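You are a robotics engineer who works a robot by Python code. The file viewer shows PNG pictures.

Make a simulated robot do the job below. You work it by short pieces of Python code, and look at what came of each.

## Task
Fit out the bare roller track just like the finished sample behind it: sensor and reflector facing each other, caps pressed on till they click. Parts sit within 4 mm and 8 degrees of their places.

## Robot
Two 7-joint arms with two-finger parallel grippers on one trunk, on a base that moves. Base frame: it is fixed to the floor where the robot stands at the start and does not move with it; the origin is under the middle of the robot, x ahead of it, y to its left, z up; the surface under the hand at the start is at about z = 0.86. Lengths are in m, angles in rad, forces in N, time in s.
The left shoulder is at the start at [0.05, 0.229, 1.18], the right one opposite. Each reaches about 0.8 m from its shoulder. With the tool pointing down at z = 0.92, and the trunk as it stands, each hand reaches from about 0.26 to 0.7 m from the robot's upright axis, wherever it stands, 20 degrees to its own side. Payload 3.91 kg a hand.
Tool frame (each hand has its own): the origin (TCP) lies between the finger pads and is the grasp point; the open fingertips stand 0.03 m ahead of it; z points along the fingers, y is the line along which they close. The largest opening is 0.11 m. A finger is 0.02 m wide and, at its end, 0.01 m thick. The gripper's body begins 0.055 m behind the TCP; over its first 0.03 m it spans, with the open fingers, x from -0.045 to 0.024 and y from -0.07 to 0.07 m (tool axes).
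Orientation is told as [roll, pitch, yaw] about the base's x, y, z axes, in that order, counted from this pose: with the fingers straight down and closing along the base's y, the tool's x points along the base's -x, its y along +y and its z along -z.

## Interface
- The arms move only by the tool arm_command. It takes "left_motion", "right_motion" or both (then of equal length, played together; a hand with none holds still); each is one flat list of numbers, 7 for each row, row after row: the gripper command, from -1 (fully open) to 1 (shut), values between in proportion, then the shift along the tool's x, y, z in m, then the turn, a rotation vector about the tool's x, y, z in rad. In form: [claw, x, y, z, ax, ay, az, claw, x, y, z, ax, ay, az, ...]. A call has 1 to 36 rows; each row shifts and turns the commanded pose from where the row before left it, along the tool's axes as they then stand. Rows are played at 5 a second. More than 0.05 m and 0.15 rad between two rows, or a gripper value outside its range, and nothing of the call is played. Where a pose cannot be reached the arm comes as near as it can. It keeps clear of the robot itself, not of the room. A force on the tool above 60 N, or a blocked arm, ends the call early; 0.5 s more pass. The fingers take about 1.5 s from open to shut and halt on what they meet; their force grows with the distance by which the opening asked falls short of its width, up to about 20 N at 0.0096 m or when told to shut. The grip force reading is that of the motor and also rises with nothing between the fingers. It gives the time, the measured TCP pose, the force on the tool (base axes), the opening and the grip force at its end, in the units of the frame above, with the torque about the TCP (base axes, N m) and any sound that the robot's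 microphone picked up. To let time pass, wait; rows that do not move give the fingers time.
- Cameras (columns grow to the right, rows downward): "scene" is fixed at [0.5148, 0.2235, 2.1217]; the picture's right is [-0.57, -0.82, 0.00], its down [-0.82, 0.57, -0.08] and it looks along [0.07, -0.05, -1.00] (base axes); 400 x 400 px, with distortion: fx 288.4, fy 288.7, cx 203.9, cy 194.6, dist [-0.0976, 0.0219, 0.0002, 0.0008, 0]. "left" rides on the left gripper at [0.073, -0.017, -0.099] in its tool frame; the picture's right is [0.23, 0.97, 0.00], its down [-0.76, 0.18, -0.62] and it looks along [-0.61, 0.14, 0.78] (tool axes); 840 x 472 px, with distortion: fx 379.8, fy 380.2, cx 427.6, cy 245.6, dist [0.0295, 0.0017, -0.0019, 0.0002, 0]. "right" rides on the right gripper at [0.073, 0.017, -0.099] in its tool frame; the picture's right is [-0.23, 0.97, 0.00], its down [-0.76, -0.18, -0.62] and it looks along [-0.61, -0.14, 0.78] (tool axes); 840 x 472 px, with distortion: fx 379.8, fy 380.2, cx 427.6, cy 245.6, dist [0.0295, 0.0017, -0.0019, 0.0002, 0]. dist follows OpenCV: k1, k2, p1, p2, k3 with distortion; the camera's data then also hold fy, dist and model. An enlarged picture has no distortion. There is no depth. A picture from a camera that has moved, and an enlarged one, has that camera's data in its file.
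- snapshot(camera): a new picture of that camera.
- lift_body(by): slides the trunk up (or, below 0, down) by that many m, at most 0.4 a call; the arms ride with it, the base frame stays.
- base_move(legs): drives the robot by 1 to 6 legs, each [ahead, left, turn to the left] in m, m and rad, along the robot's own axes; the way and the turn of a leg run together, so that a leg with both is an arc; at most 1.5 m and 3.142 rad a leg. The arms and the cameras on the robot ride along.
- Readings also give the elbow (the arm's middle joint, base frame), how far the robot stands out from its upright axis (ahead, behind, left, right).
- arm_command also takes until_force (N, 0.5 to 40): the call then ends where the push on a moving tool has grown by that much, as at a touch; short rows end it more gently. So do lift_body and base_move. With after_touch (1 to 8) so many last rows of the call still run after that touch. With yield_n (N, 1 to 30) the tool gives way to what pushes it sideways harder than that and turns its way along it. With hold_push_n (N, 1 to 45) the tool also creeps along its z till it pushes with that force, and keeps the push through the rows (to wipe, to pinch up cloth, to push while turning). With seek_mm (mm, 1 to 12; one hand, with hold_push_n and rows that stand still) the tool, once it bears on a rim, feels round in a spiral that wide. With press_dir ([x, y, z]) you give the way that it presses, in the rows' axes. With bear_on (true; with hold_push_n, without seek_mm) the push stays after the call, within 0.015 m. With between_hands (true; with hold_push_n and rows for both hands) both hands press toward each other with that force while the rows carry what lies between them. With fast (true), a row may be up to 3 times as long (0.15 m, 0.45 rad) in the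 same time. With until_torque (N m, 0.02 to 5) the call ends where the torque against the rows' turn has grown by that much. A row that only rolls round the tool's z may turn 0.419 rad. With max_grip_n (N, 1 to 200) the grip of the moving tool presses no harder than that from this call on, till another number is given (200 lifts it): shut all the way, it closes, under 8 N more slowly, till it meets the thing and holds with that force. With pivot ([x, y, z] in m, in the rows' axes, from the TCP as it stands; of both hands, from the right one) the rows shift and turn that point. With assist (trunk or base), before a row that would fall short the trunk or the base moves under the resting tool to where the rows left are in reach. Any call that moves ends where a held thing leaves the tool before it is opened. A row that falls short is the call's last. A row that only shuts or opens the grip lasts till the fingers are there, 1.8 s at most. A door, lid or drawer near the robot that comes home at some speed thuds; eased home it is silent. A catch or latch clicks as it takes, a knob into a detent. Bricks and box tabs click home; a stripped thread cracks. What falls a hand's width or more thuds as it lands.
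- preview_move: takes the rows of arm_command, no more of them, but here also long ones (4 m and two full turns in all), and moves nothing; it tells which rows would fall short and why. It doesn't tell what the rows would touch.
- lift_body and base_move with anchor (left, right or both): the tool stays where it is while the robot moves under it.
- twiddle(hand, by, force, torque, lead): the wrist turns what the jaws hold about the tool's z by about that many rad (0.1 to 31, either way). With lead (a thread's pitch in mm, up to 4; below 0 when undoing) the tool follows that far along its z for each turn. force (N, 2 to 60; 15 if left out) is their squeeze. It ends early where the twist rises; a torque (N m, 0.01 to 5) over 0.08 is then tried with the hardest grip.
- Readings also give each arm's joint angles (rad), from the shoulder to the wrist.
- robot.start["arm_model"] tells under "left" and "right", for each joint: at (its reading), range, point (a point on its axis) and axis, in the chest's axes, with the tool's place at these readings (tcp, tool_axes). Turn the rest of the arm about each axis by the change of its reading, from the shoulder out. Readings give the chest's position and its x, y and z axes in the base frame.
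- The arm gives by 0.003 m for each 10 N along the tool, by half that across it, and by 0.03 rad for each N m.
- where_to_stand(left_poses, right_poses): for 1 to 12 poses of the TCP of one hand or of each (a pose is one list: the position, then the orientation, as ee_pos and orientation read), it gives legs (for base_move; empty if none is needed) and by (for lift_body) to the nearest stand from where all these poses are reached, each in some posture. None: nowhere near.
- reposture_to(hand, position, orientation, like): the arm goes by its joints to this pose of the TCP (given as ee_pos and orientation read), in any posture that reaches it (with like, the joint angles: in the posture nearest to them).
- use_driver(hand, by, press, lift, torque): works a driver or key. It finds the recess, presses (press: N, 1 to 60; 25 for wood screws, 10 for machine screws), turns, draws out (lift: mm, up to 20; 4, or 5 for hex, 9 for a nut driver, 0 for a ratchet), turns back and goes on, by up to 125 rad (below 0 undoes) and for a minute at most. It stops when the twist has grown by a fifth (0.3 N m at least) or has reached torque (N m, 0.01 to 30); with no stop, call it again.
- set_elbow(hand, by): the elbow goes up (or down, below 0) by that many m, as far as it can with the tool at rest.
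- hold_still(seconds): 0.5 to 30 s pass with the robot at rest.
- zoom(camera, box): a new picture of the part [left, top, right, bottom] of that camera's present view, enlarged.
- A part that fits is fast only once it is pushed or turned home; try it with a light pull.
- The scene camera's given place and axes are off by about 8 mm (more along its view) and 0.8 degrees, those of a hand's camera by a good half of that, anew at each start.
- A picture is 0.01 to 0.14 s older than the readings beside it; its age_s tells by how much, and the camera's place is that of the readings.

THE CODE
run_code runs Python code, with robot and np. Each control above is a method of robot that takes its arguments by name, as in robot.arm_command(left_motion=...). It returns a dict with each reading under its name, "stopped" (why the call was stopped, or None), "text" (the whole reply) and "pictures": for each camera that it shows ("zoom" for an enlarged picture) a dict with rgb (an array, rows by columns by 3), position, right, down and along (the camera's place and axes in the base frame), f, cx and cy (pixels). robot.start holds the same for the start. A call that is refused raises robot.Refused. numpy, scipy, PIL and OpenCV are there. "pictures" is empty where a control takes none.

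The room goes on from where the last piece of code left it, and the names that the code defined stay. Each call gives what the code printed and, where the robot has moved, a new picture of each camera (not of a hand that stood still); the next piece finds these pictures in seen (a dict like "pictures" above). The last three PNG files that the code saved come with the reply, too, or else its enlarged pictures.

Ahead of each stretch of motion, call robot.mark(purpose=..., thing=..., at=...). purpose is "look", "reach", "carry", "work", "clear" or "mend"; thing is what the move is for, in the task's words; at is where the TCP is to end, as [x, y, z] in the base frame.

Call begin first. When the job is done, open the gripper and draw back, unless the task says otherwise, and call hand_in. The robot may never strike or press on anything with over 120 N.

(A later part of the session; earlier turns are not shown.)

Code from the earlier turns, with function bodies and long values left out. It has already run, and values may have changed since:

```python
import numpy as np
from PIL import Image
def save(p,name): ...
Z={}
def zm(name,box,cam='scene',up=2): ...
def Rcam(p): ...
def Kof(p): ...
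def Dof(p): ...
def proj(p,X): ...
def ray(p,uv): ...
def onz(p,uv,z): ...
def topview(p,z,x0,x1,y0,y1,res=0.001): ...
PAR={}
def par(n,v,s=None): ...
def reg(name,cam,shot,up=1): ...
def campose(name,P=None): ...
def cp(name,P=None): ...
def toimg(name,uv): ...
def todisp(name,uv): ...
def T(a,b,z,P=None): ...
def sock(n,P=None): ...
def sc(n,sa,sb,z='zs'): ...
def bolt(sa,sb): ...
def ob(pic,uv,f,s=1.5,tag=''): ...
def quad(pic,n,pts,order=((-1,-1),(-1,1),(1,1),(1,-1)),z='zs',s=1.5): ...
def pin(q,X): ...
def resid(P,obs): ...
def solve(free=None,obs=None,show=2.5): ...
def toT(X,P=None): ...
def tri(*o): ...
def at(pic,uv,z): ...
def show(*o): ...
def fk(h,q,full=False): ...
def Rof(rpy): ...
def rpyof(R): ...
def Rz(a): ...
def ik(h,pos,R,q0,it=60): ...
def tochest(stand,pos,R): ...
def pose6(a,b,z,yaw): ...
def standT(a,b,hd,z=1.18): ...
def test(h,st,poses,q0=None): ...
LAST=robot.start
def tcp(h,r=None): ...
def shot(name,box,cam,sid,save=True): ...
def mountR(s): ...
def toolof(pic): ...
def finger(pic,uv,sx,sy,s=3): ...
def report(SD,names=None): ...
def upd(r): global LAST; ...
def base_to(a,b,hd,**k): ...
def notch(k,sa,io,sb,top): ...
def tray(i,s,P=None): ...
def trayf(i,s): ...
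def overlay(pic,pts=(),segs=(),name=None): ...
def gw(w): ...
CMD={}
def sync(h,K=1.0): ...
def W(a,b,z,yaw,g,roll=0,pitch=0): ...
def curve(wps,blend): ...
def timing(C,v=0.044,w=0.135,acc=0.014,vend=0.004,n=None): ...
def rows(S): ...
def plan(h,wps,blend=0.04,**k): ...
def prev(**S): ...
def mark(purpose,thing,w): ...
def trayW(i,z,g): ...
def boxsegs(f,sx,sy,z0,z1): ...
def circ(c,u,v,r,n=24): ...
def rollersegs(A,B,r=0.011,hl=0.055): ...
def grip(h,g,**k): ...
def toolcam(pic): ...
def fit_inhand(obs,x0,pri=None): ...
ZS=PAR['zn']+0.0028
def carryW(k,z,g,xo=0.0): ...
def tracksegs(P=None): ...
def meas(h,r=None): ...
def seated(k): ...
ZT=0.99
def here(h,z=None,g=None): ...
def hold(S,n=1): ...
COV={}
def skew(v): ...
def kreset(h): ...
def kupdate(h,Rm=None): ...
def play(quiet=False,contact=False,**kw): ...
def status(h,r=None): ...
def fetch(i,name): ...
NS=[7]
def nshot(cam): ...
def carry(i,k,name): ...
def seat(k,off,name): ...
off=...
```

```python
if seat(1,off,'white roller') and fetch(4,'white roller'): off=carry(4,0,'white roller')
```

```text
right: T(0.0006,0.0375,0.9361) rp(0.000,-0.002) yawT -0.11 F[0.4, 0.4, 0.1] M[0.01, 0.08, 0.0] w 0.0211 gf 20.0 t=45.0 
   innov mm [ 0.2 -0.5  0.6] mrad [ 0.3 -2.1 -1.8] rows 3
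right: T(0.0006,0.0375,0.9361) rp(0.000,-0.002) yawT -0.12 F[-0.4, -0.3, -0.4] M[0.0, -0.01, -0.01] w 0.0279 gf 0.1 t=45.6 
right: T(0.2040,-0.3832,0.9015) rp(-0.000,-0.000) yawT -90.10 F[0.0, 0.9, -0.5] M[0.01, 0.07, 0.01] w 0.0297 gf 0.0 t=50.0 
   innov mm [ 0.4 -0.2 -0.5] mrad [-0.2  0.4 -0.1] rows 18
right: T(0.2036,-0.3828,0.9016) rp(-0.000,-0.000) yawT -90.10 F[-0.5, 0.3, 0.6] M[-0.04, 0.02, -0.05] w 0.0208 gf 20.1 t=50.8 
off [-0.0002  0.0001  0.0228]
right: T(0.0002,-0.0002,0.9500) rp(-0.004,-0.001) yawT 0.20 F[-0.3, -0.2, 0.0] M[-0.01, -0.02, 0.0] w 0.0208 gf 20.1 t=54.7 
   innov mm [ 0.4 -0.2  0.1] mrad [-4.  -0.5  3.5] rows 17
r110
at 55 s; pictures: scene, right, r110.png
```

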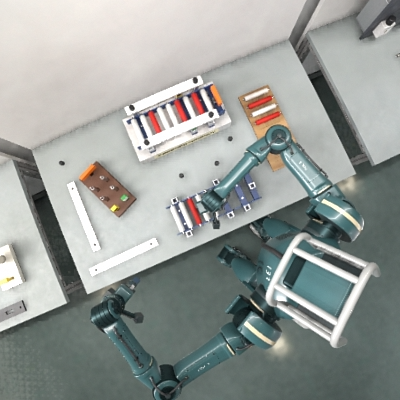

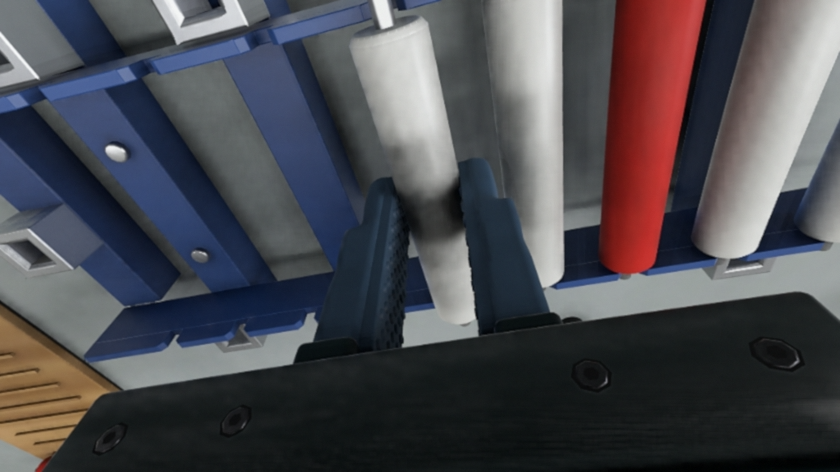

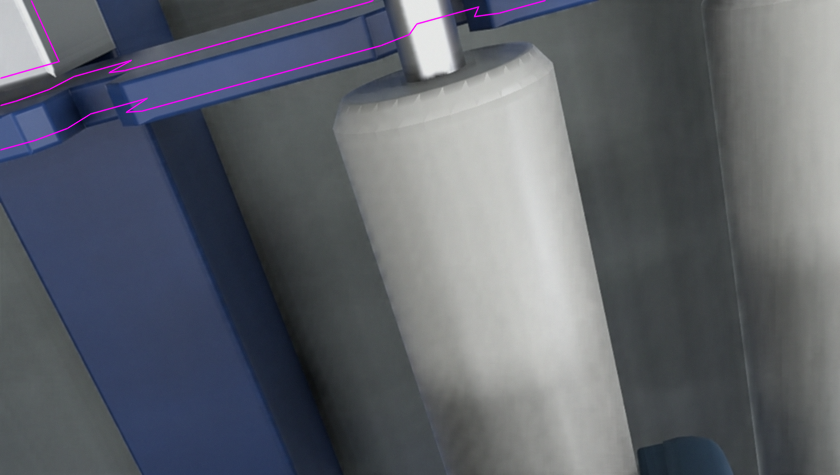

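```python
if seat(0,off,'white roller') and fetch(5,'red roller'): off=carry(5,-1,'red roller')
```

```text
right: T(-0.0005,-0.0005,0.9359) rp(-0.004,0.000) yawT 0.04 F[-1.2, -0.3, -0.2] M[0.01, 0.0, -0.04] w 0.0208 gf 19.9 t=55.8 
   innov mm [-0.3 -0.5  1. ] mrad [-4.1  0.5  0.7] rows 4
right: T(-0.0004,-0.0003,0.9351) rp(-0.001,0.001) yawT 0.10 F[-0.6, 0.4, -0.3] M[0.03, 0.05, 0.01] w 0.0278 gf 0.1 t=56.3 
right: T(0.2443,-0.3834,0.9034) rp(0.002,-0.003) yawT -90.19 F[-0.2, -0.1, 0.2] M[0.01, -0.03, 0.0] w 0.0296 gf 0.1 t=60.6 
   innov mm [ 0.7 -0.3  1.4] mrad [-2.9 -2.2 -1.7] rows 18
right: T(0.2443,-0.3835,0.9034) rp(0.002,-0.003) yawT -90.19 F[0.2, 0.6, 0.2] M[0.02, -0.01, 0.0] w 0.0211 gf 20.0 t=61.1 
off [ 0.0005 -0.0007  0.0246]
right: T(0.0002,-0.0372,0.9510) rp(0.001,0.001) yawT -0.01 F[0.2, 0.5, -0.2] M[0.04, 0.01, 0.0] w 0.0209 gf 20.4 t=64.9 
   innov mm [-0.1  0.8 -0.6] mrad [ 0.8  0.5 -0.2] rows 17
r120
at 65 s; pictures: scene, right, r120.png
```

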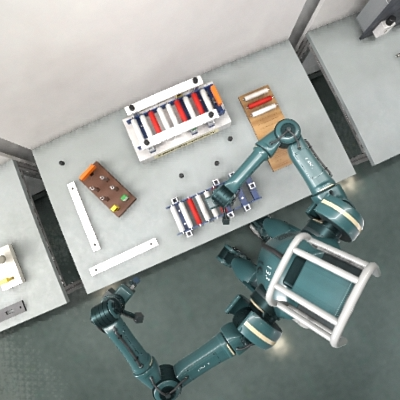

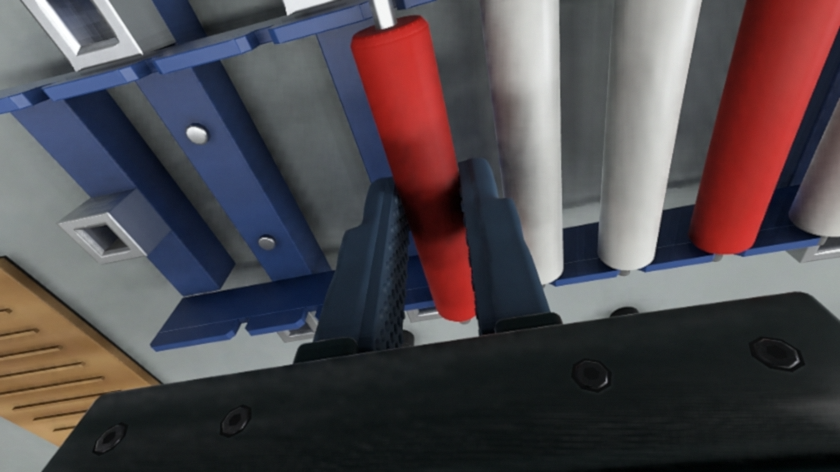

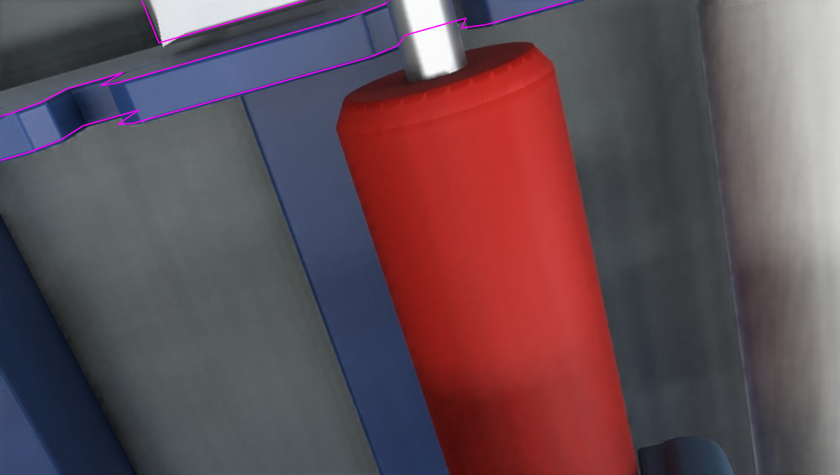

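```python
off=np.array([0,0,0.0234])
if seat(-1,off,'red roller') and fetch(6,'white roller'): off=carry(6,-2,'white roller')
```

```text
right: T(-0.0013,-0.0373,0.9374) rp(0.001,-0.001) yawT -0.11 F[-1.8, -1.2, 2.6] M[-0.04, -0.03, 0.0] w 0.0209 gf 20.3 t=66.1 
   innov mm [-1.3  0.7  1.9] mrad [ 0.8 -1.1 -2. ] rows 4
right: T(-0.0013,-0.0380,0.9353) rp(0.003,-0.001) yawT -0.08 F[1.0, -0.1, -1.0] M[0.0, -0.02, 0.03] w 0.0279 gf 0.0 t=66.7 
right: T(0.2819,-0.3830,0.9014) rp(-0.000,-0.001) yawT -89.88 F[-0.6, -0.4, -0.6] M[0.01, -0.01, 0.0] w 0.029 gf 0.1 t=70.7 
   innov mm [-1.7  0.2 -0.6] mrad [-1.   0.2  3.6] rows 18
right: T(0.2835,-0.3827,0.9022) rp(0.000,0.001) yawT -89.87 F[1.3, 0.6, -0.6] M[0.04, -0.05, 0.01] w 0.0209 gf 20.1 t=71.2 
off [-0.0005  0.0002  0.0234]
right: T(-0.0008,-0.0762,0.9508) rp(-0.002,-0.003) yawT -0.05 F[-0.4, -0.3, -0.4] M[0.0, -0.01, 0.02] w 0.0209 gf 20.6 t=75.0 
   innov mm [-0.5 -0.2  0.3] mrad [-1.7 -2.6 -0.9] rows 17
r130
at 75 s; pictures: scene, right, r130.png
```

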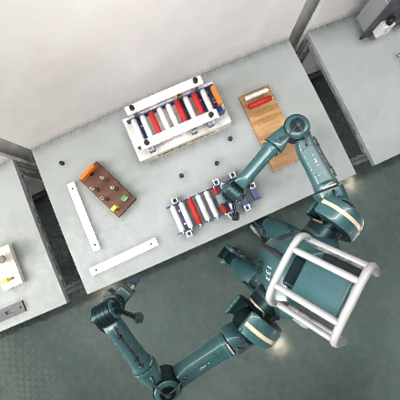

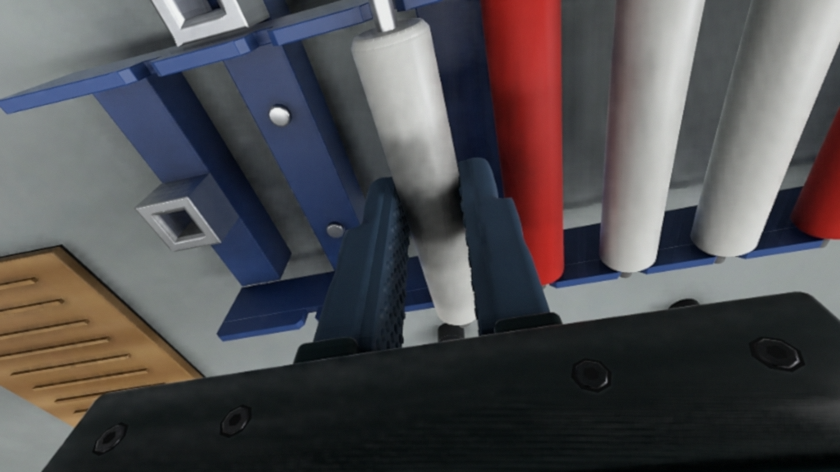

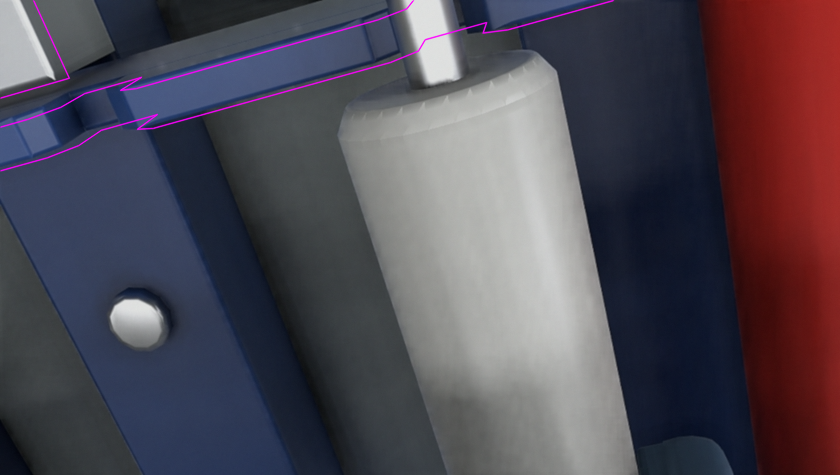

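```python
off=np.array([-0.001,0,0.0234])
if seat(-2,off,'white roller') and fetch(7,'red roller'): off=carry(7,-3,'red roller')
```

```text
right: T(-0.0007,-0.0756,0.9418) rp(-0.002,-0.004) yawT -0.07 F[-0.6, 0.5, 0.5] M[0.0, 0.03, 0.06] w 0.0209 gf 19.3 t=76.4 ["stopped in row 4 (right hand): the force on the tool changed by as much as was asked; the commanded pose now lies on the row's line, as far along as the tool got"]
   innov mm [-0.1  0.4  0. ] mrad [-1.6 -3.9 -1.2] rows 4
HIGH 0.9417531512445083
at 76 s; pictures: scene, right
```

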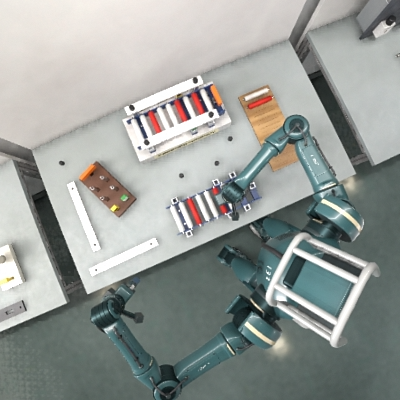

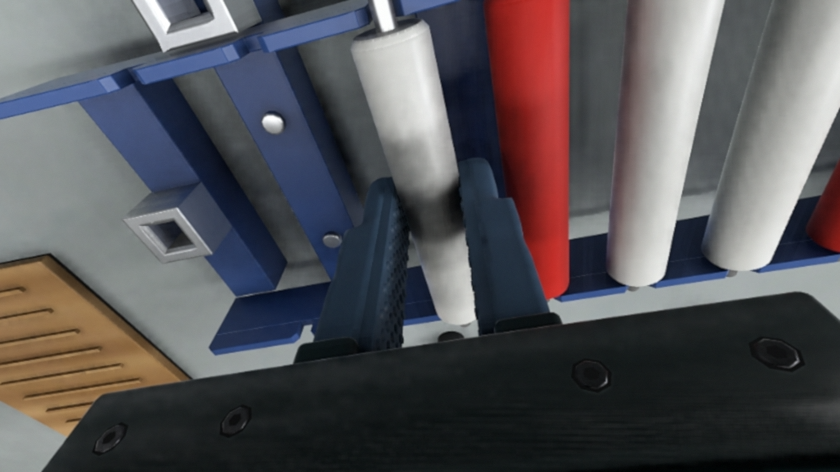

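```python
shot('r140',[280,0,480,112],'right','R14'); shot('r141',[370,270,530,360],'right','R14'); print(toT(CMD['right'][:3]))
zm('s9',[205,165,265,225])
```

```text
[[-0.0006 -0.076   0.9417]]
at 76 s; pictures: r140.png, r141.png, s9.png
```

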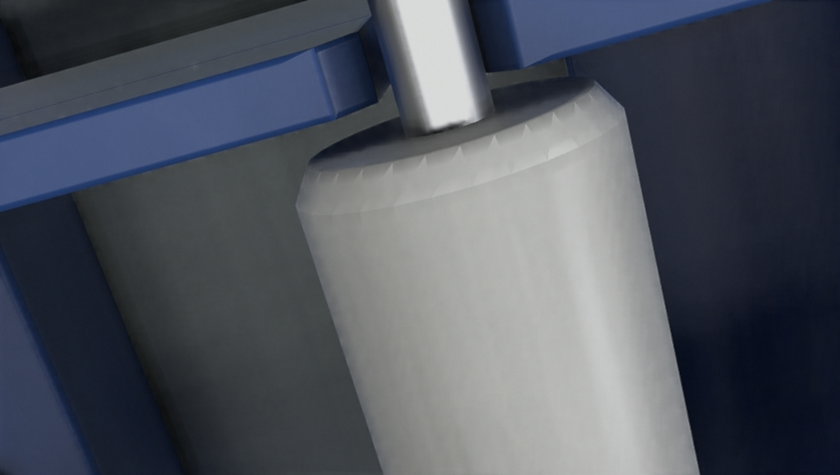

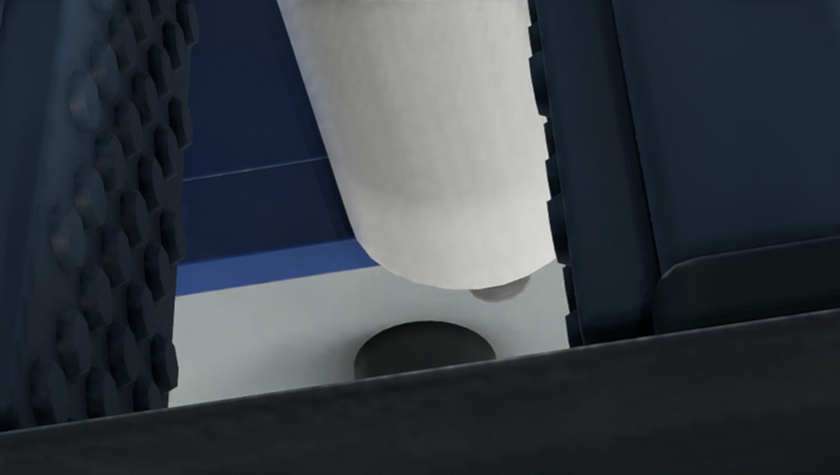

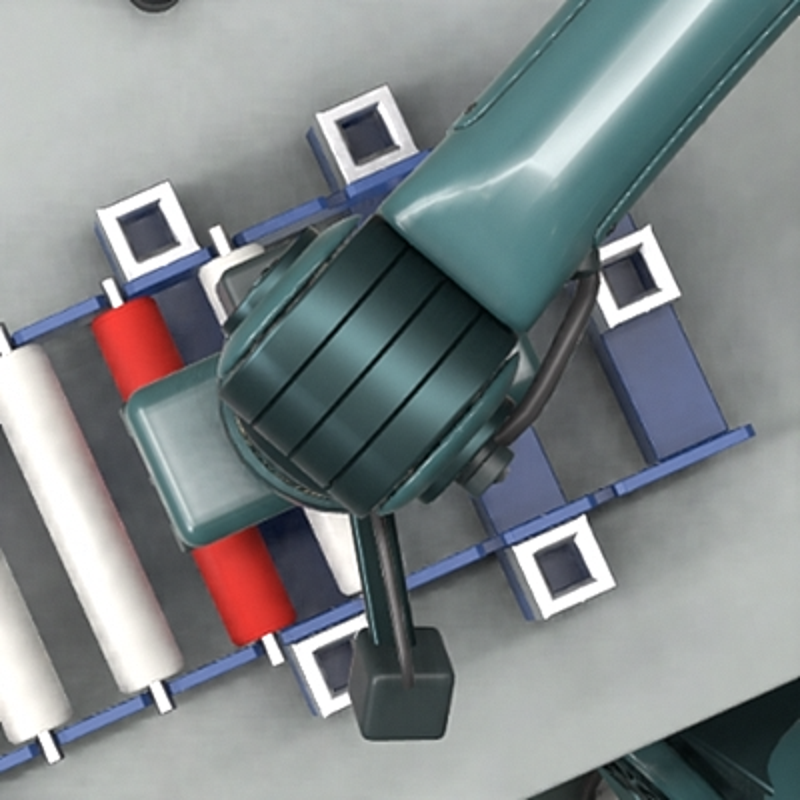

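```python
wd=carryW(-2,ZS+0.0234+0.0005,1,-0.0007); mark('carry','white roller',wd)
r=play(right=plan('right',[wd],v=0.002),until_force=9,contact=True)
```

```text
right: T(-0.0011,-0.0761,0.9370) rp(-0.003,-0.003) yawT -0.12 F[0.0, -0.4, -0.6] M[0.02, 0.0, -0.02] w 0.0209 gf 19.9 t=77.4 
   innov mm [-0.4 -0.1  1. ] mrad [-2.6 -3.2 -2.1] rows 3
at 77 s; pictures: scene, right
```

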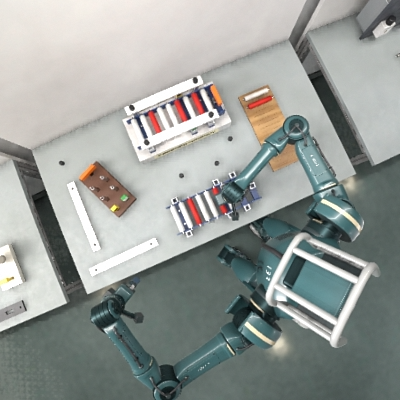

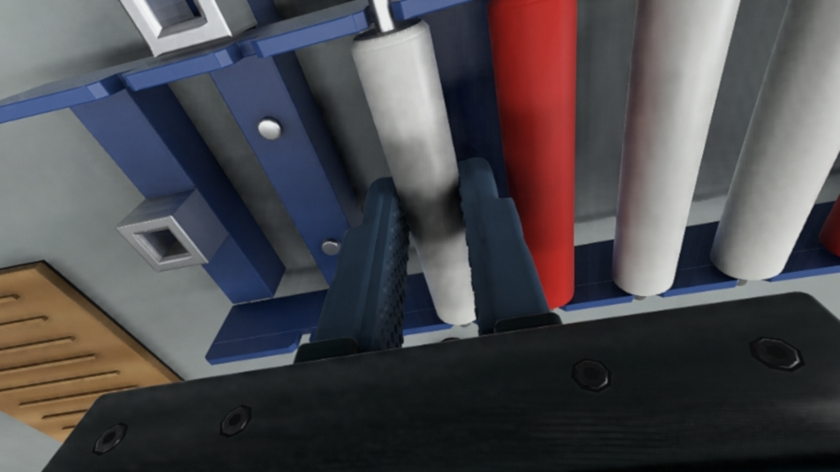

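```python
def seat(k,off,name):
    wd=carryW(k,ZS+off[2]+0.0004,1,off[0]*0.7); mark('carry',name,wd)
    r=play(right=plan('right',[wd],v=0.005,vend=0.002),until_force=9,contact=True)
    z=meas('right')[2]
    if z>ZS+off[2]+0.0045: print('HIGH',z); return False
    mark('clear',name,CMD['right']); grip('right',gw(0.028)); return True
mark('clear','white roller',CMD['right']); grip('right',gw(0.028))
if fetch(7,'red roller'): off=carry(7,-3,'red roller')
```

```text
right: T(-0.0011,-0.0761,0.9369) rp(-0.003,-0.003) yawT -0.12 F[0.3, 0.6, 0.5] M[-0.01, 0.0, -0.01] w 0.0276 gf 0.2 t=78.0 
right: T(0.3239,-0.3841,0.9012) rp(0.003,0.003) yawT -90.28 F[-0.3, 0.3, 0.3] M[0.0, 0.01, -0.03] w 0.0299 gf 0.0 t=81.9 
   innov mm [ 0.3 -0.8 -0.8] mrad [ 3.4 -2.8 -3.2] rows 18
right: T(0.3241,-0.3840,0.9014) rp(0.003,0.004) yawT -90.27 F[-0.1, 0.8, 0.6] M[0.0, -0.03, 0.04] w 0.0208 gf 20.0 t=82.5 
off [ 0.0006 -0.0005  0.0226]
right: T(0.0003,-0.1124,0.9499) rp(-0.003,-0.003) yawT -0.35 F[0.2, 0.7, 0.1] M[-0.02, 0.01, -0.03] w 0.0208 gf 20.3 t=86.3 
   innov mm [-0.1  1.6  0.2] mrad [-3.4 -2.7 -6.1] rows 17
r140
at 86 s; pictures: scene, right, r140.png
```

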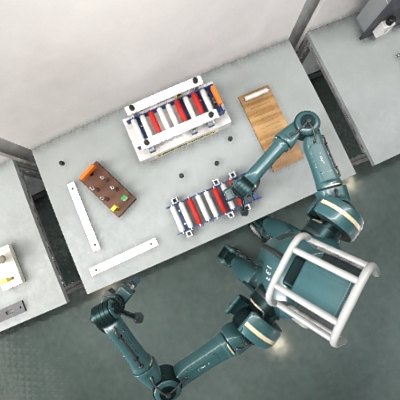

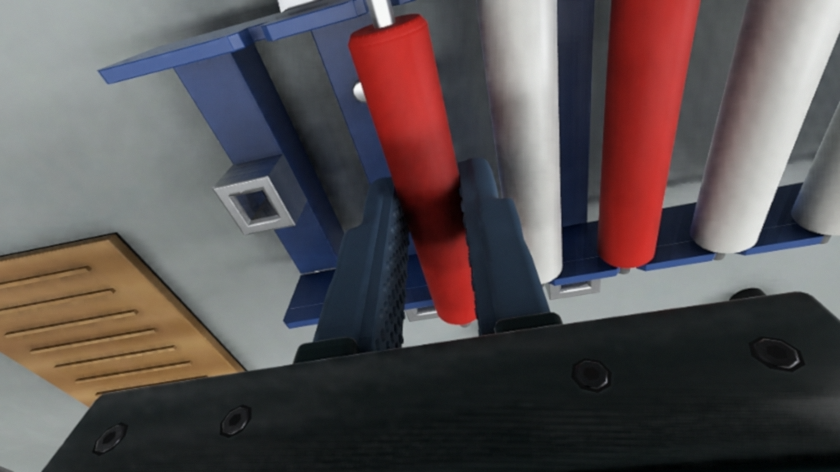

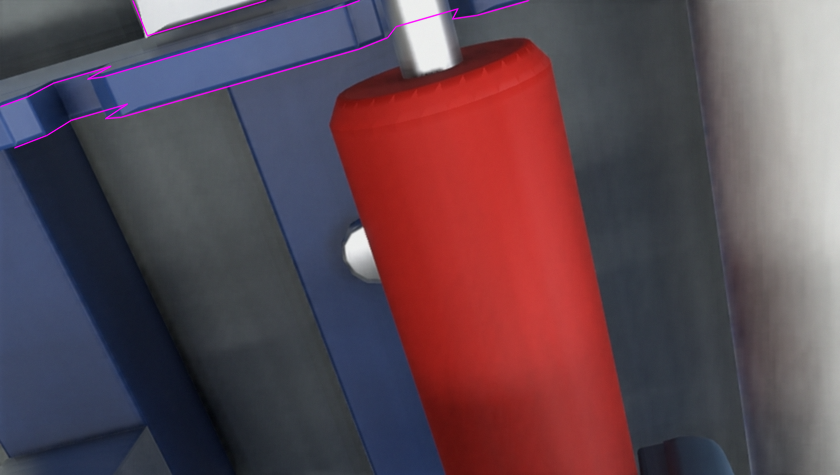

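```python
def seat(k,off,name,da=0,db=0):
    wd=W(off[0]*0.7+da,k*0.038+db,ZS+off[2]+0.0004,0,1); mark('carry',name,wd)
    r=play(right=plan('right',[wd],v=0.005,vend=0.002),until_force=9,contact=True)
    z=meas('right')[2]
    if z>ZS+off[2]+0.0045: print('HIGH',z); return False
    mark('clear',name,CMD['right']); grip('right',gw(0.028)); return True
if seat(-3,np.array([0,0,0.023]),'red roller',-0.0003,-0.0005) and fetch(8,'white roller'): off=carry(8,-4,'white roller')
```

```text
right: T(0.0003,-0.1140,0.9355) rp(-0.002,-0.001) yawT -0.29 F[-0.5, -0.9, 0.2] M[-0.01, 0.0, 0.04] w 0.0208 gf 20.1 t=87.3 
   innov mm [ 0.6  0.5 -0. ] mrad [-2.3 -0.6 -5.1] rows 3
right: T(0.0007,-0.1146,0.9359) rp(-0.002,-0.002) yawT 0.05 F[0.4, 0.0, -0.5] M[-0.02, -0.01, 0.01] w 0.0281 gf 0.1 t=88.1 
right: T(0.3634,-0.3826,0.9021) rp(-0.002,0.002) yawT -89.99 F[0.4, 0.0, 0.5] M[0.0, -0.02, -0.01] w 0.029 gf 0.0 t=92.2 
   innov mm [-0.3  0.7  0.1] mrad [2.3 2.5 1.8] rows 18
right: T(0.3634,-0.3825,0.9020) rp(-0.002,0.003) yawT -90.01 F[-0.5, 0.7, 0.0] M[0.03, 0.0, 0.03] w 0.0206 gf 20.2 t=92.7 
off [-0.0009  0.0003  0.0232]
right: T(-0.0009,-0.1524,0.9500) rp(-0.001,-0.003) yawT 0.09 F[-0.4, -0.1, -0.2] M[0.01, -0.01, -0.02] w 0.0206 gf 19.9 t=96.6 
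   innov mm [-0.2 -0.4 -0.3] mrad [-1.  -2.8  1.6] rows 17
r150
at 97 s; pictures: scene, right, r150.png
```

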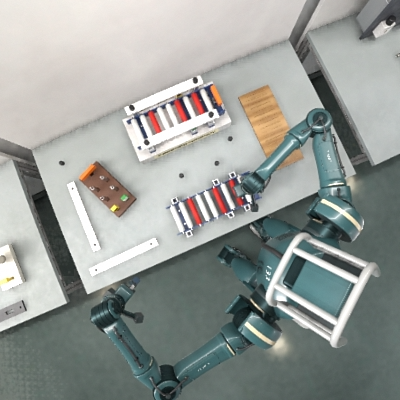

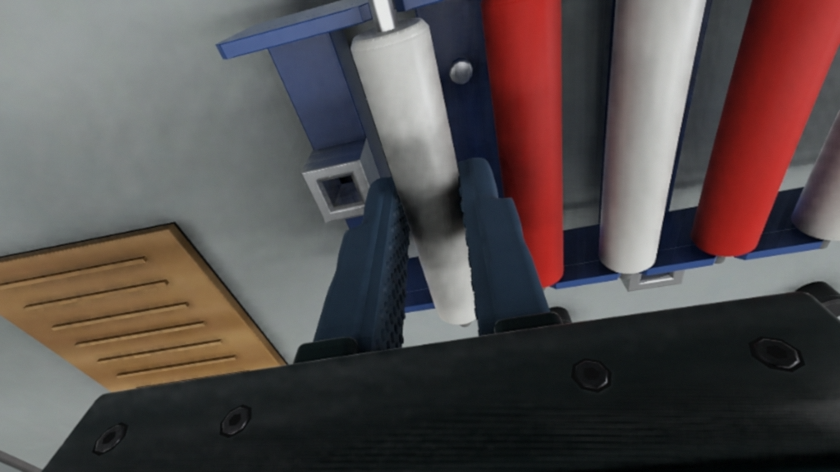

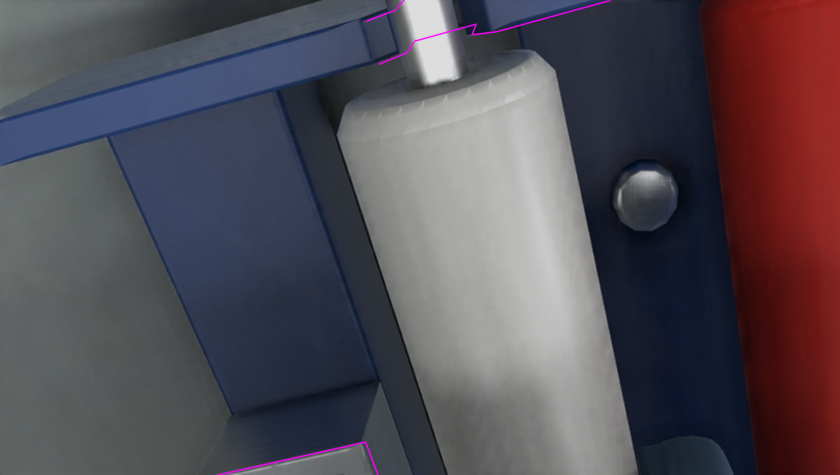

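```python
seat(-4,np.array([-0.001,0,0.0234]),'white roller')
print('holder')
for nm,o in dict(holderTL=[('l11',(199,103)),('s3',(727,530))],holderTR=[('l11',(660,211)),('s3',(533,737))],
   green_front_top_L=[('l11',(197,343)),('s3',(640,505))],green_back_top_L=[('l11',(189,384)),('s3',(604,482))],green_back_top_R=[('l11',(293,406)),('s3',(559,526))],
   yel_back_top_L=[('l11',(454,441)),('s3',(491,600))],yel_back_top_R=[('l11',(554,462)),('s3',(446,647))]).items():
    print(nm,end=' '); show(*o)
print('sample')
show(('r11',(226,206)),('s2',(555,628))); show(('r11',(343,224)),('s2',(493,653)))
zm('s10',[80,160,125,205]); reg('s10','scene','S',2); shot('l22',[150,215,310,305],'left','L2')
```

```text
right: T(-0.0004,-0.1522,0.9370) rp(-0.001,-0.001) yawT -0.05 F[0.6, -1.0, 2.3] M[0.03, 0.14, 0.0] w 0.0206 gf 20.3 t=97.6 
   innov mm [ 0.3 -0.2  1.1] mrad [-0.7 -1.  -0.9] rows 3
right: T(-0.0003,-0.1528,0.9353) rp(-0.000,0.002) yawT 0.03 F[0.1, -0.7, 0.7] M[0.01, 0.0, -0.02] w 0.028 gf 0.1 t=98.2 
holder
holderTL [0.7521 0.4265 0.8771] [0.1543 0.2864 0.8771] [0.0003, 0.0003]
holderTR [0.7277 0.5332 0.8774] [0.1107 0.3868 0.8774] [0.0002, 0.0002]
green_front_top_L [0.7677 0.4412 0.9324] [0.1669 0.3037 0.9324] [0.0019, 0.0019]
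green_back_top_L [0.7829 0.4464 0.9301] [0.181  0.3116 0.9301] [0.0004, 0.0004]
green_back_top_R [0.7789 0.4694 0.9291] [0.1728 0.3335 0.9291] [0.0003, 0.0003]
yel_back_top_L [0.77   0.505  0.9303] [0.1575 0.3669 0.9303] [0.0002, 0.0002]
yel_back_top_R [0.7649 0.5281 0.9302] [0.1482 0.3886 0.9302] [0.0001, 0.0001]
sample
[ 0.8089 -0.0238  0.9741] [ 0.2929 -0.1458  0.9741] [0.0, 0.0]
[ 0.814  -0.0005  0.9736] [ 0.2937 -0.122   0.9736] [0.0006, 0.0006]
at 98 s; pictures: scene, right, s10.png, l22.png
```

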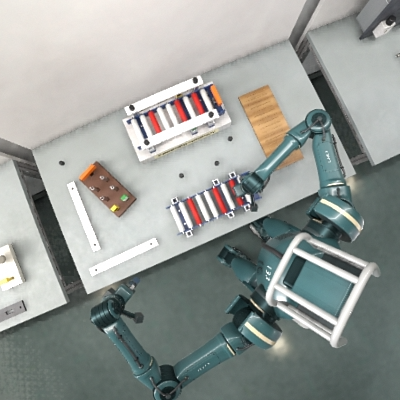

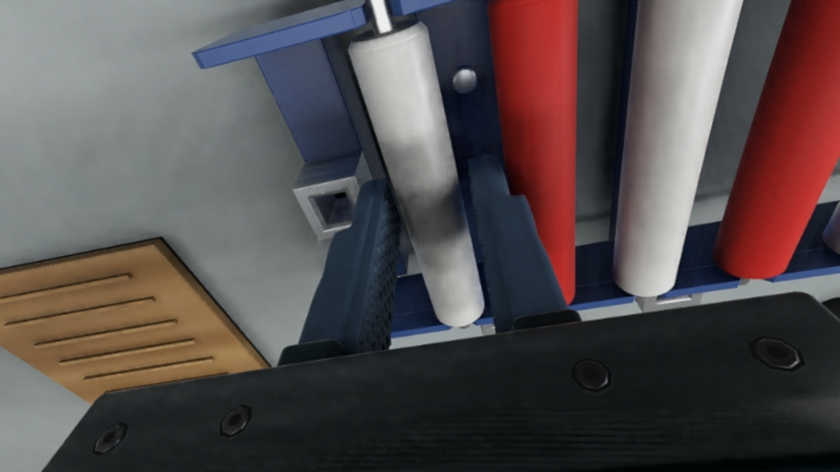

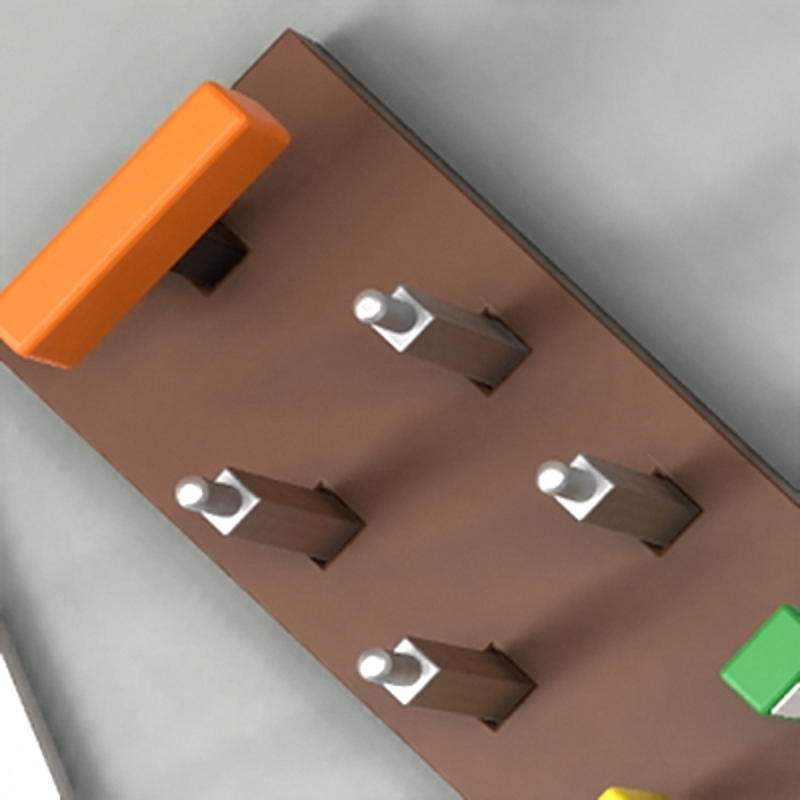

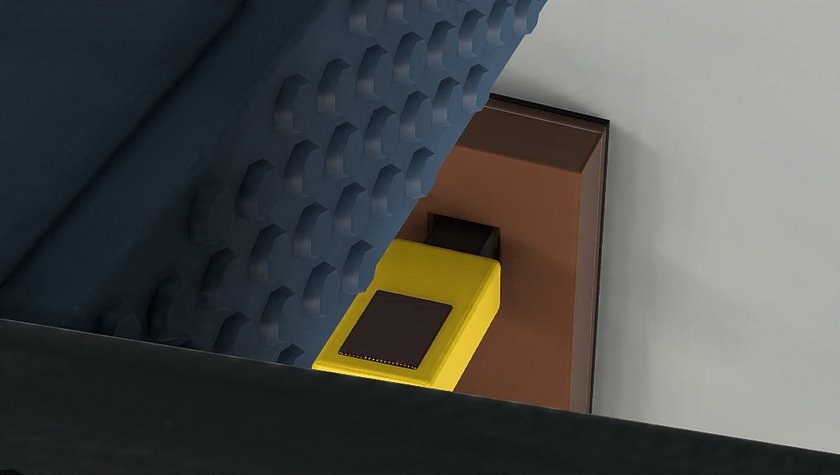

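```python
def height(pic,uv,xy):
    q=cp(pic); d=ray(q,toimg(pic,uv))[0]; t=np.dot(np.array(xy[:2])-q['position'][:2],d[:2])/np.dot(d[:2],d[:2]); X=q['position']+t*d; return round(X[2],4),(X[:2]-xy[:2]).round(4)
HP={}
for n,h,s,pn in [('A',(657,511),(583,487),(555,480)),('B',(486,350),(403,318),(371,308)),('C',(493,686),(409,670),(375,666)),('D',(321,524),(228,500),(191,494)),('stop',(206,250),(113,218),(113,218))]:
    X=at('s10',h,0.877)[0]; HP[n]=X; print(n,toT(X)[0],height('s10',s,X),height('s10',pn,X))
print('holder corners',toT(at('s3',[(727,530),(533,737),(281,111),(85,315)],0.877)))
print('post top',toT(at('s10',[(583,454),(614,486),(583,520)],0.935)))
print('hole',toT(at('s10',[(654,466),(702,511),(658,555)],0.877)))
print('stop top',toT(at('s3',[(230,144),(253,169),(107,322),(83,297)],0.94)))
# sample
for n,uv,pic,ab in [('PN2',(513,528),'s2',(0.305,-0.134)),('PF2',(326,118),'s2',(0.455,-0.134)),('PN1',(345,563),'s1',(0.305,0.132)),('PF1',(163,151),'s1',(0.455,0.132))]:
    print('cap',n,height(pic,uv,T(*ab,0)))
print('sample sockets',toT(at('s1',[(385,672),(447,645)],0.974)),toT(at('s2',[(493,653),(555,628),(297,742),(357,717)],0.974)))
for z in (1.03,1.04):
    print(z,'near rail',toT(at('s1',[(258,563),(299,655)],z)).ravel(),toT(at('s2',[(566,466),(607,559)],z)).ravel())
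    print(z,'far rail',toT(at('s1',[(79,154),(120,247)],z)).ravel(),toT(at('s2',[(382,65),(421,156)],z)).ravel())
print('stop sample',toT(at('s2',[(508,196),(544,183),(640,388),(603,403)],1.035)))
Image.fromarray(np.vstack([Z['l20']['rgb'],Z['l21']['rgb']])).save('a.png')
zm('s11',[85,228,165,290]); reg('s11','scene','S',2); zm('s12',[45,155,125,255]); reg('s12','scene','S',2)
```

```text
A [0.2265 0.3449 0.877 ] (np.float64(0.9347), array([ 0., -0.])) (np.float64(0.9547), array([-0.0002,  0.0003]))
B [0.2818 0.3687 0.877 ] (np.float64(0.9353), array([ 0., -0.])) (np.float64(0.9558), array([-0.0003,  0.0004]))
C [0.2025 0.3995 0.877 ] (np.float64(0.9359), array([ 0.0001, -0.0001])) (np.float64(0.9578), array([-0.0003,  0.0003]))
D [0.2579 0.4235 0.877 ] (np.float64(0.9363), array([ 0., -0.])) (np.float64(0.9578), array([-0.0005,  0.0006]))
stop [0.3342 0.4237 0.877 ] (np.float64(0.9325), array([-0.0004,  0.0006])) (np.float64(0.9325), array([-0.0004,  0.0006]))
holder corners [[0.1543 0.2867 0.877 ]
 [0.1109 0.3867 0.877 ]
 [0.3779 0.3829 0.877 ]
 [0.3343 0.4838 0.877 ]]
post top [[0.2339 0.3417 0.935 ]
 [0.2237 0.3379 0.935 ]
 [0.2192 0.3478 0.935 ]]
hole [[0.2374 0.3412 0.877 ]
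 [0.2219 0.3345 0.877 ]
 [0.2162 0.3489 0.877 ]]
stop top [[0.3527 0.3878 0.94  ]
 [0.3405 0.3835 0.94  ]
 [0.3094 0.4548 0.94  ]
 [0.3217 0.4595 0.94  ]]
cap PN2 (np.float64(1.0538), array([0.0003, 0.0004]))
cap PF2 (np.float64(1.0555), array([0.0003, 0.0005]))
cap PN1 (np.float64(1.0569), array([-0.    ,  0.0002]))
cap PF1 (np.float64(1.0543), array([0.    , 0.0011]))
sample sockets [[0.2915 0.1414 0.974 ]
 [0.2915 0.1182 0.974 ]] [[ 0.2936 -0.1225  0.974 ]
 [ 0.2929 -0.1458  0.974 ]
 [ 0.2925 -0.0475  0.974 ]
 [ 0.2921 -0.0701  0.974 ]]
1.03 near rail [0.3255 0.1605 1.03   0.2918 0.1602 1.03  ] [ 0.3252 -0.1622  1.03    0.2908 -0.1617  1.03  ]
1.03 far rail [0.4766 0.1609 1.03   0.442  0.1607 1.03  ] [ 0.4764 -0.1624  1.03    0.4422 -0.1615  1.03  ]
1.04 near rail [0.3221 0.1594 1.04   0.2887 0.1591 1.04  ] [ 0.3218 -0.1603  1.04    0.2877 -0.1597  1.04  ]
1.04 far rail [0.4718 0.1598 1.04   0.4375 0.1597 1.04  ] [ 0.4716 -0.1605  1.04    0.4377 -0.1596  1.04  ]
stop sample [[ 0.4156 -0.1814  1.035 ]
 [ 0.4147 -0.1942  1.035 ]
 [ 0.3377 -0.1945  1.035 ]
 [ 0.338  -0.1812  1.035 ]]
at 98 s; pictures: a.png, s11.png, s12.png
```

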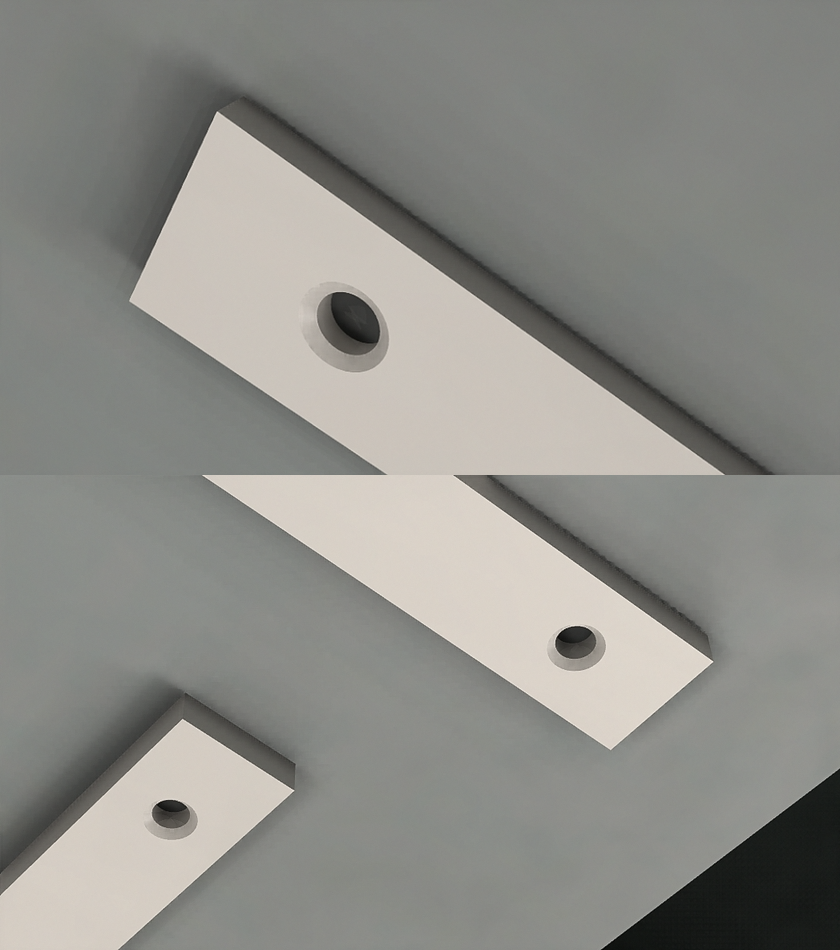

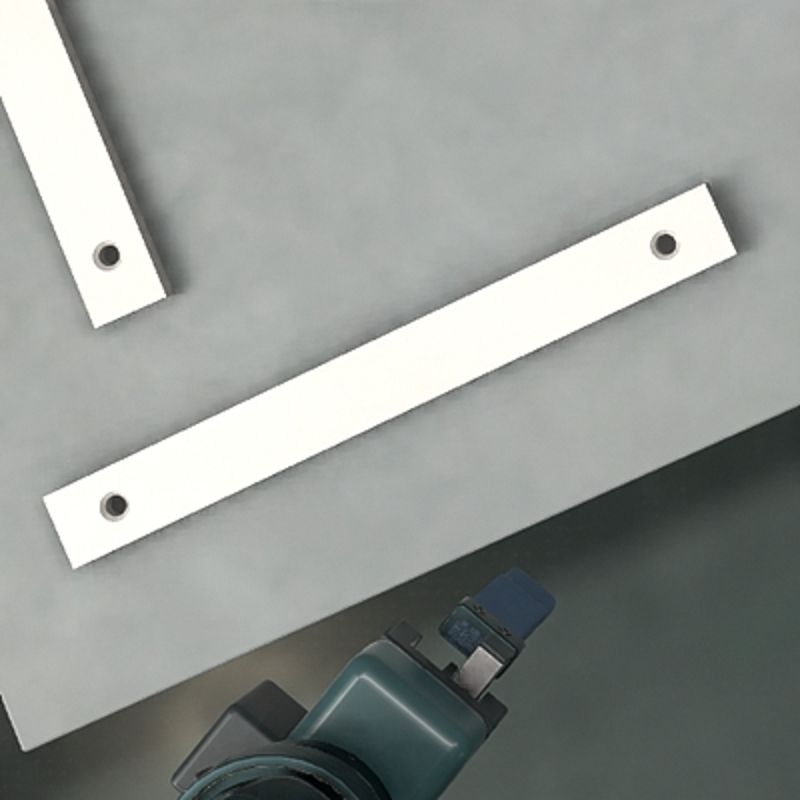

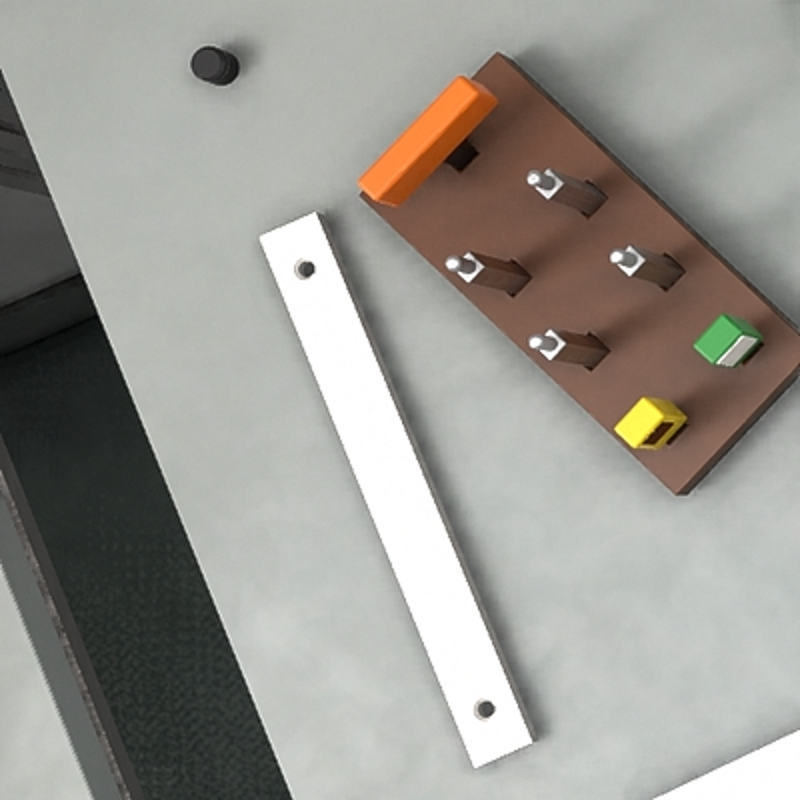

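```python
def RB(x,y,z,yaw,g):
    c=np.array(LAST['chest position']); A=np.array(LAST['chest axes']); hd=np.arctan2(A[0,1],A[0,0])
    return np.r_[c[:2]+(Rz(hd)@[x,y,0])[:2],z,0,0,yaw,g]
wp=RB(0.35,-0.36,1.10,CMD['right'][5],gw(0.034))
S=plan('right',[here('right',1.04),wp],blend=[(0.06,0.12)]); print(prev(right=S))
mark('clear','white roller',wp); play(right=S)
zm('s13',[160,160,270,250])
def base_go(a,b,hd,**k):
    c0=np.array(LAST['chest position']); A0=np.array(LAST['chest axes']); h0=np.arctan2(A0[0,1],A0[0,0])
    r=base_to(a,b,hd,**k)
    c1=np.array(r['chest position']); A1=np.array(r['chest axes']); h1=np.arctan2(A1[0,1],A1[0,0]); Rr=Rz(h1-h0)
    for h in CMD:
        c=CMD[h].copy(); rel=Rr@np.r_[c[:2]-c0[:2],0]; c[:2]=c1[:2]+rel[:2]; c[5]+=h1-h0; CMD[h]=c
        B=np.zeros((6,6)); B[:3,:3]=Rr; B[3:,3:]=Rr; COV[h]=B@COV[h]@B.T
        g=np.r_[-rel[1],rel[0],0,0,0,1]; COV[h]+=np.outer(g,g)*0.001**2+np.diag([0.0008,0.0008,0.0003,0,0,0])**2
        y=kupdate(h); status(h); print('   innov',(y*1000).round(1))
    return r
mark('reach','reflector',W(0.17,0.32,1.0,0,0))
r=base_go(-0.35,0.15,-27); print(r['chest position'],r['left_joint angles'])
```

```text
every row is in reach
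right: T(0.1239,-0.3362,1.1016) rp(0.003,-0.001) yawT 0.21 F[0.1, -0.9, 0.3] M[-0.01, -0.07, 0.02] w 0.0338 gf 0.1 t=101.1 
   innov mm [ 0.4 -1.5  1.6] mrad [ 2.6 -1.3  3.7] rows 11
leg [0.0032799320944432208, 0.33597394672097297, -0.9371110605078161]
None stand [-0.3497  0.1495  0.    ] -26.879045142605396
left: T(0.2191,0.3454,1.1300) rp(-0.001,0.002) yawT -26.59 F[0.2, 0.0, -0.4] M[-0.02, 0.05, 0.0] w 0.1101 gf 0.1 t=104.7 
   innov [-0.7 -0.4  0.2  0.6  1.   0.4]
right: T(-0.1996,-0.3276,1.1006) rp(0.001,-0.002) yawT -53.50 F[-0.5, 0.5, 0.7] M[-0.02, 0.0, 0.01] w 0.0338 gf 0.1 t=104.7 
   innov [-1.1 -1.5  0.2 -1.8 -1.3  2.1]
[0.2321, 0.3882, 1.1818] [2.018, 1.267, -1.684, 1.644, 1.731, -1.873, 0.396]
at 105 s; pictures: scene, right, left, s13.png
```

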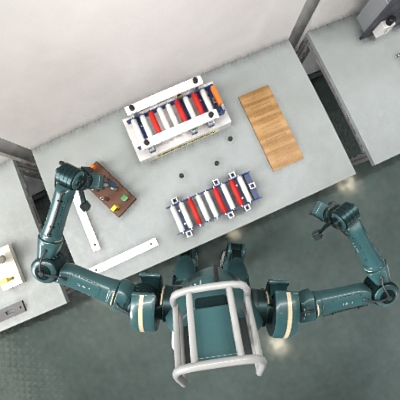

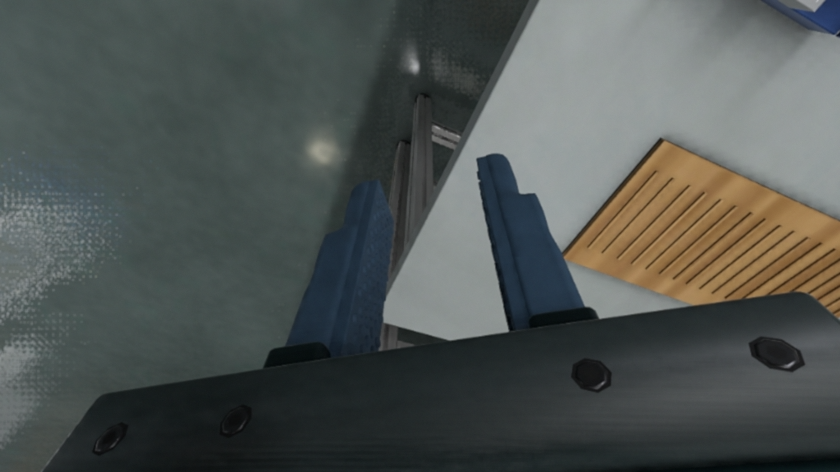

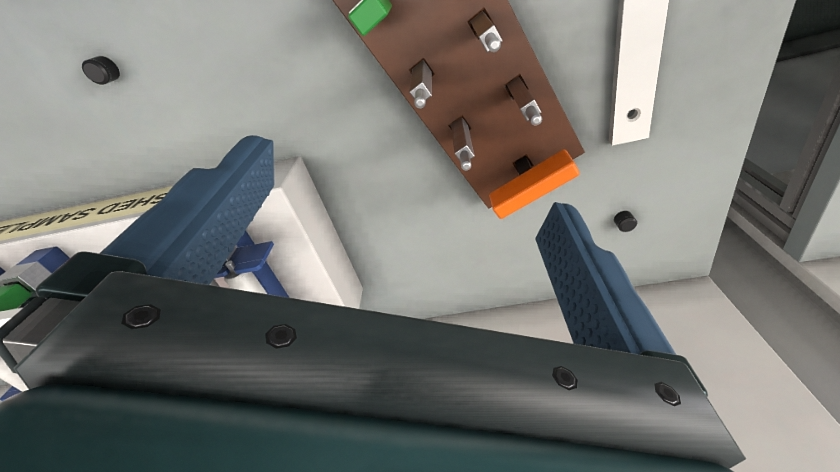

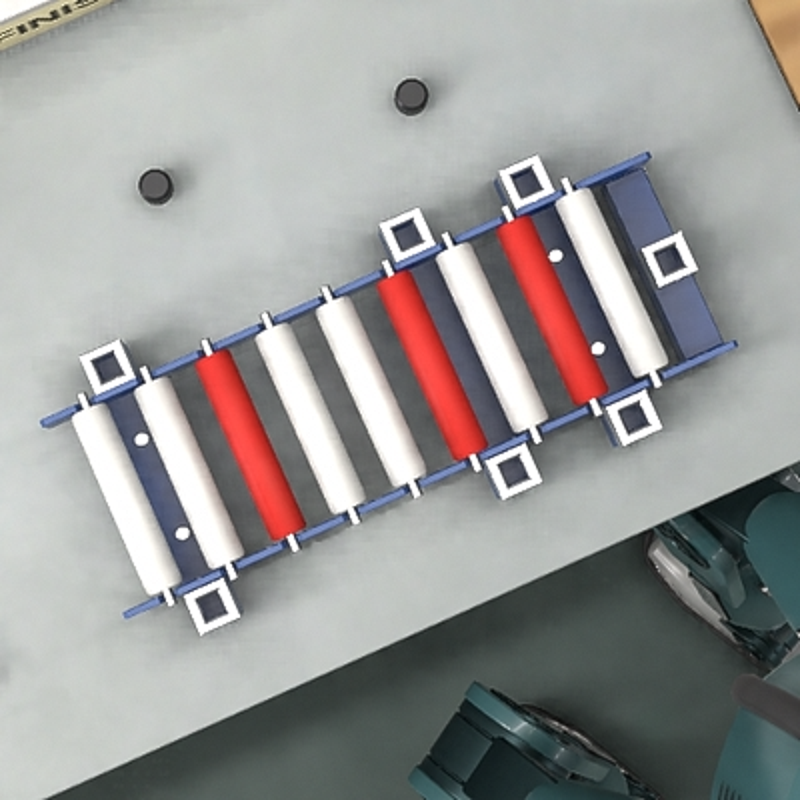

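```python
shot('l30',[330,0,560,130],'left','L3'); shot('l31',[430,110,660,240],'left','L3'); shot('l32',[0,200,300,370],'left','L3')
shot('l33',[570,80,730,170],'left','L3',False); shot('l34',[30,30,170,109],'left','L3',False)
```

```text
at 105 s; pictures: l30.png, l31.png, l32.png
```

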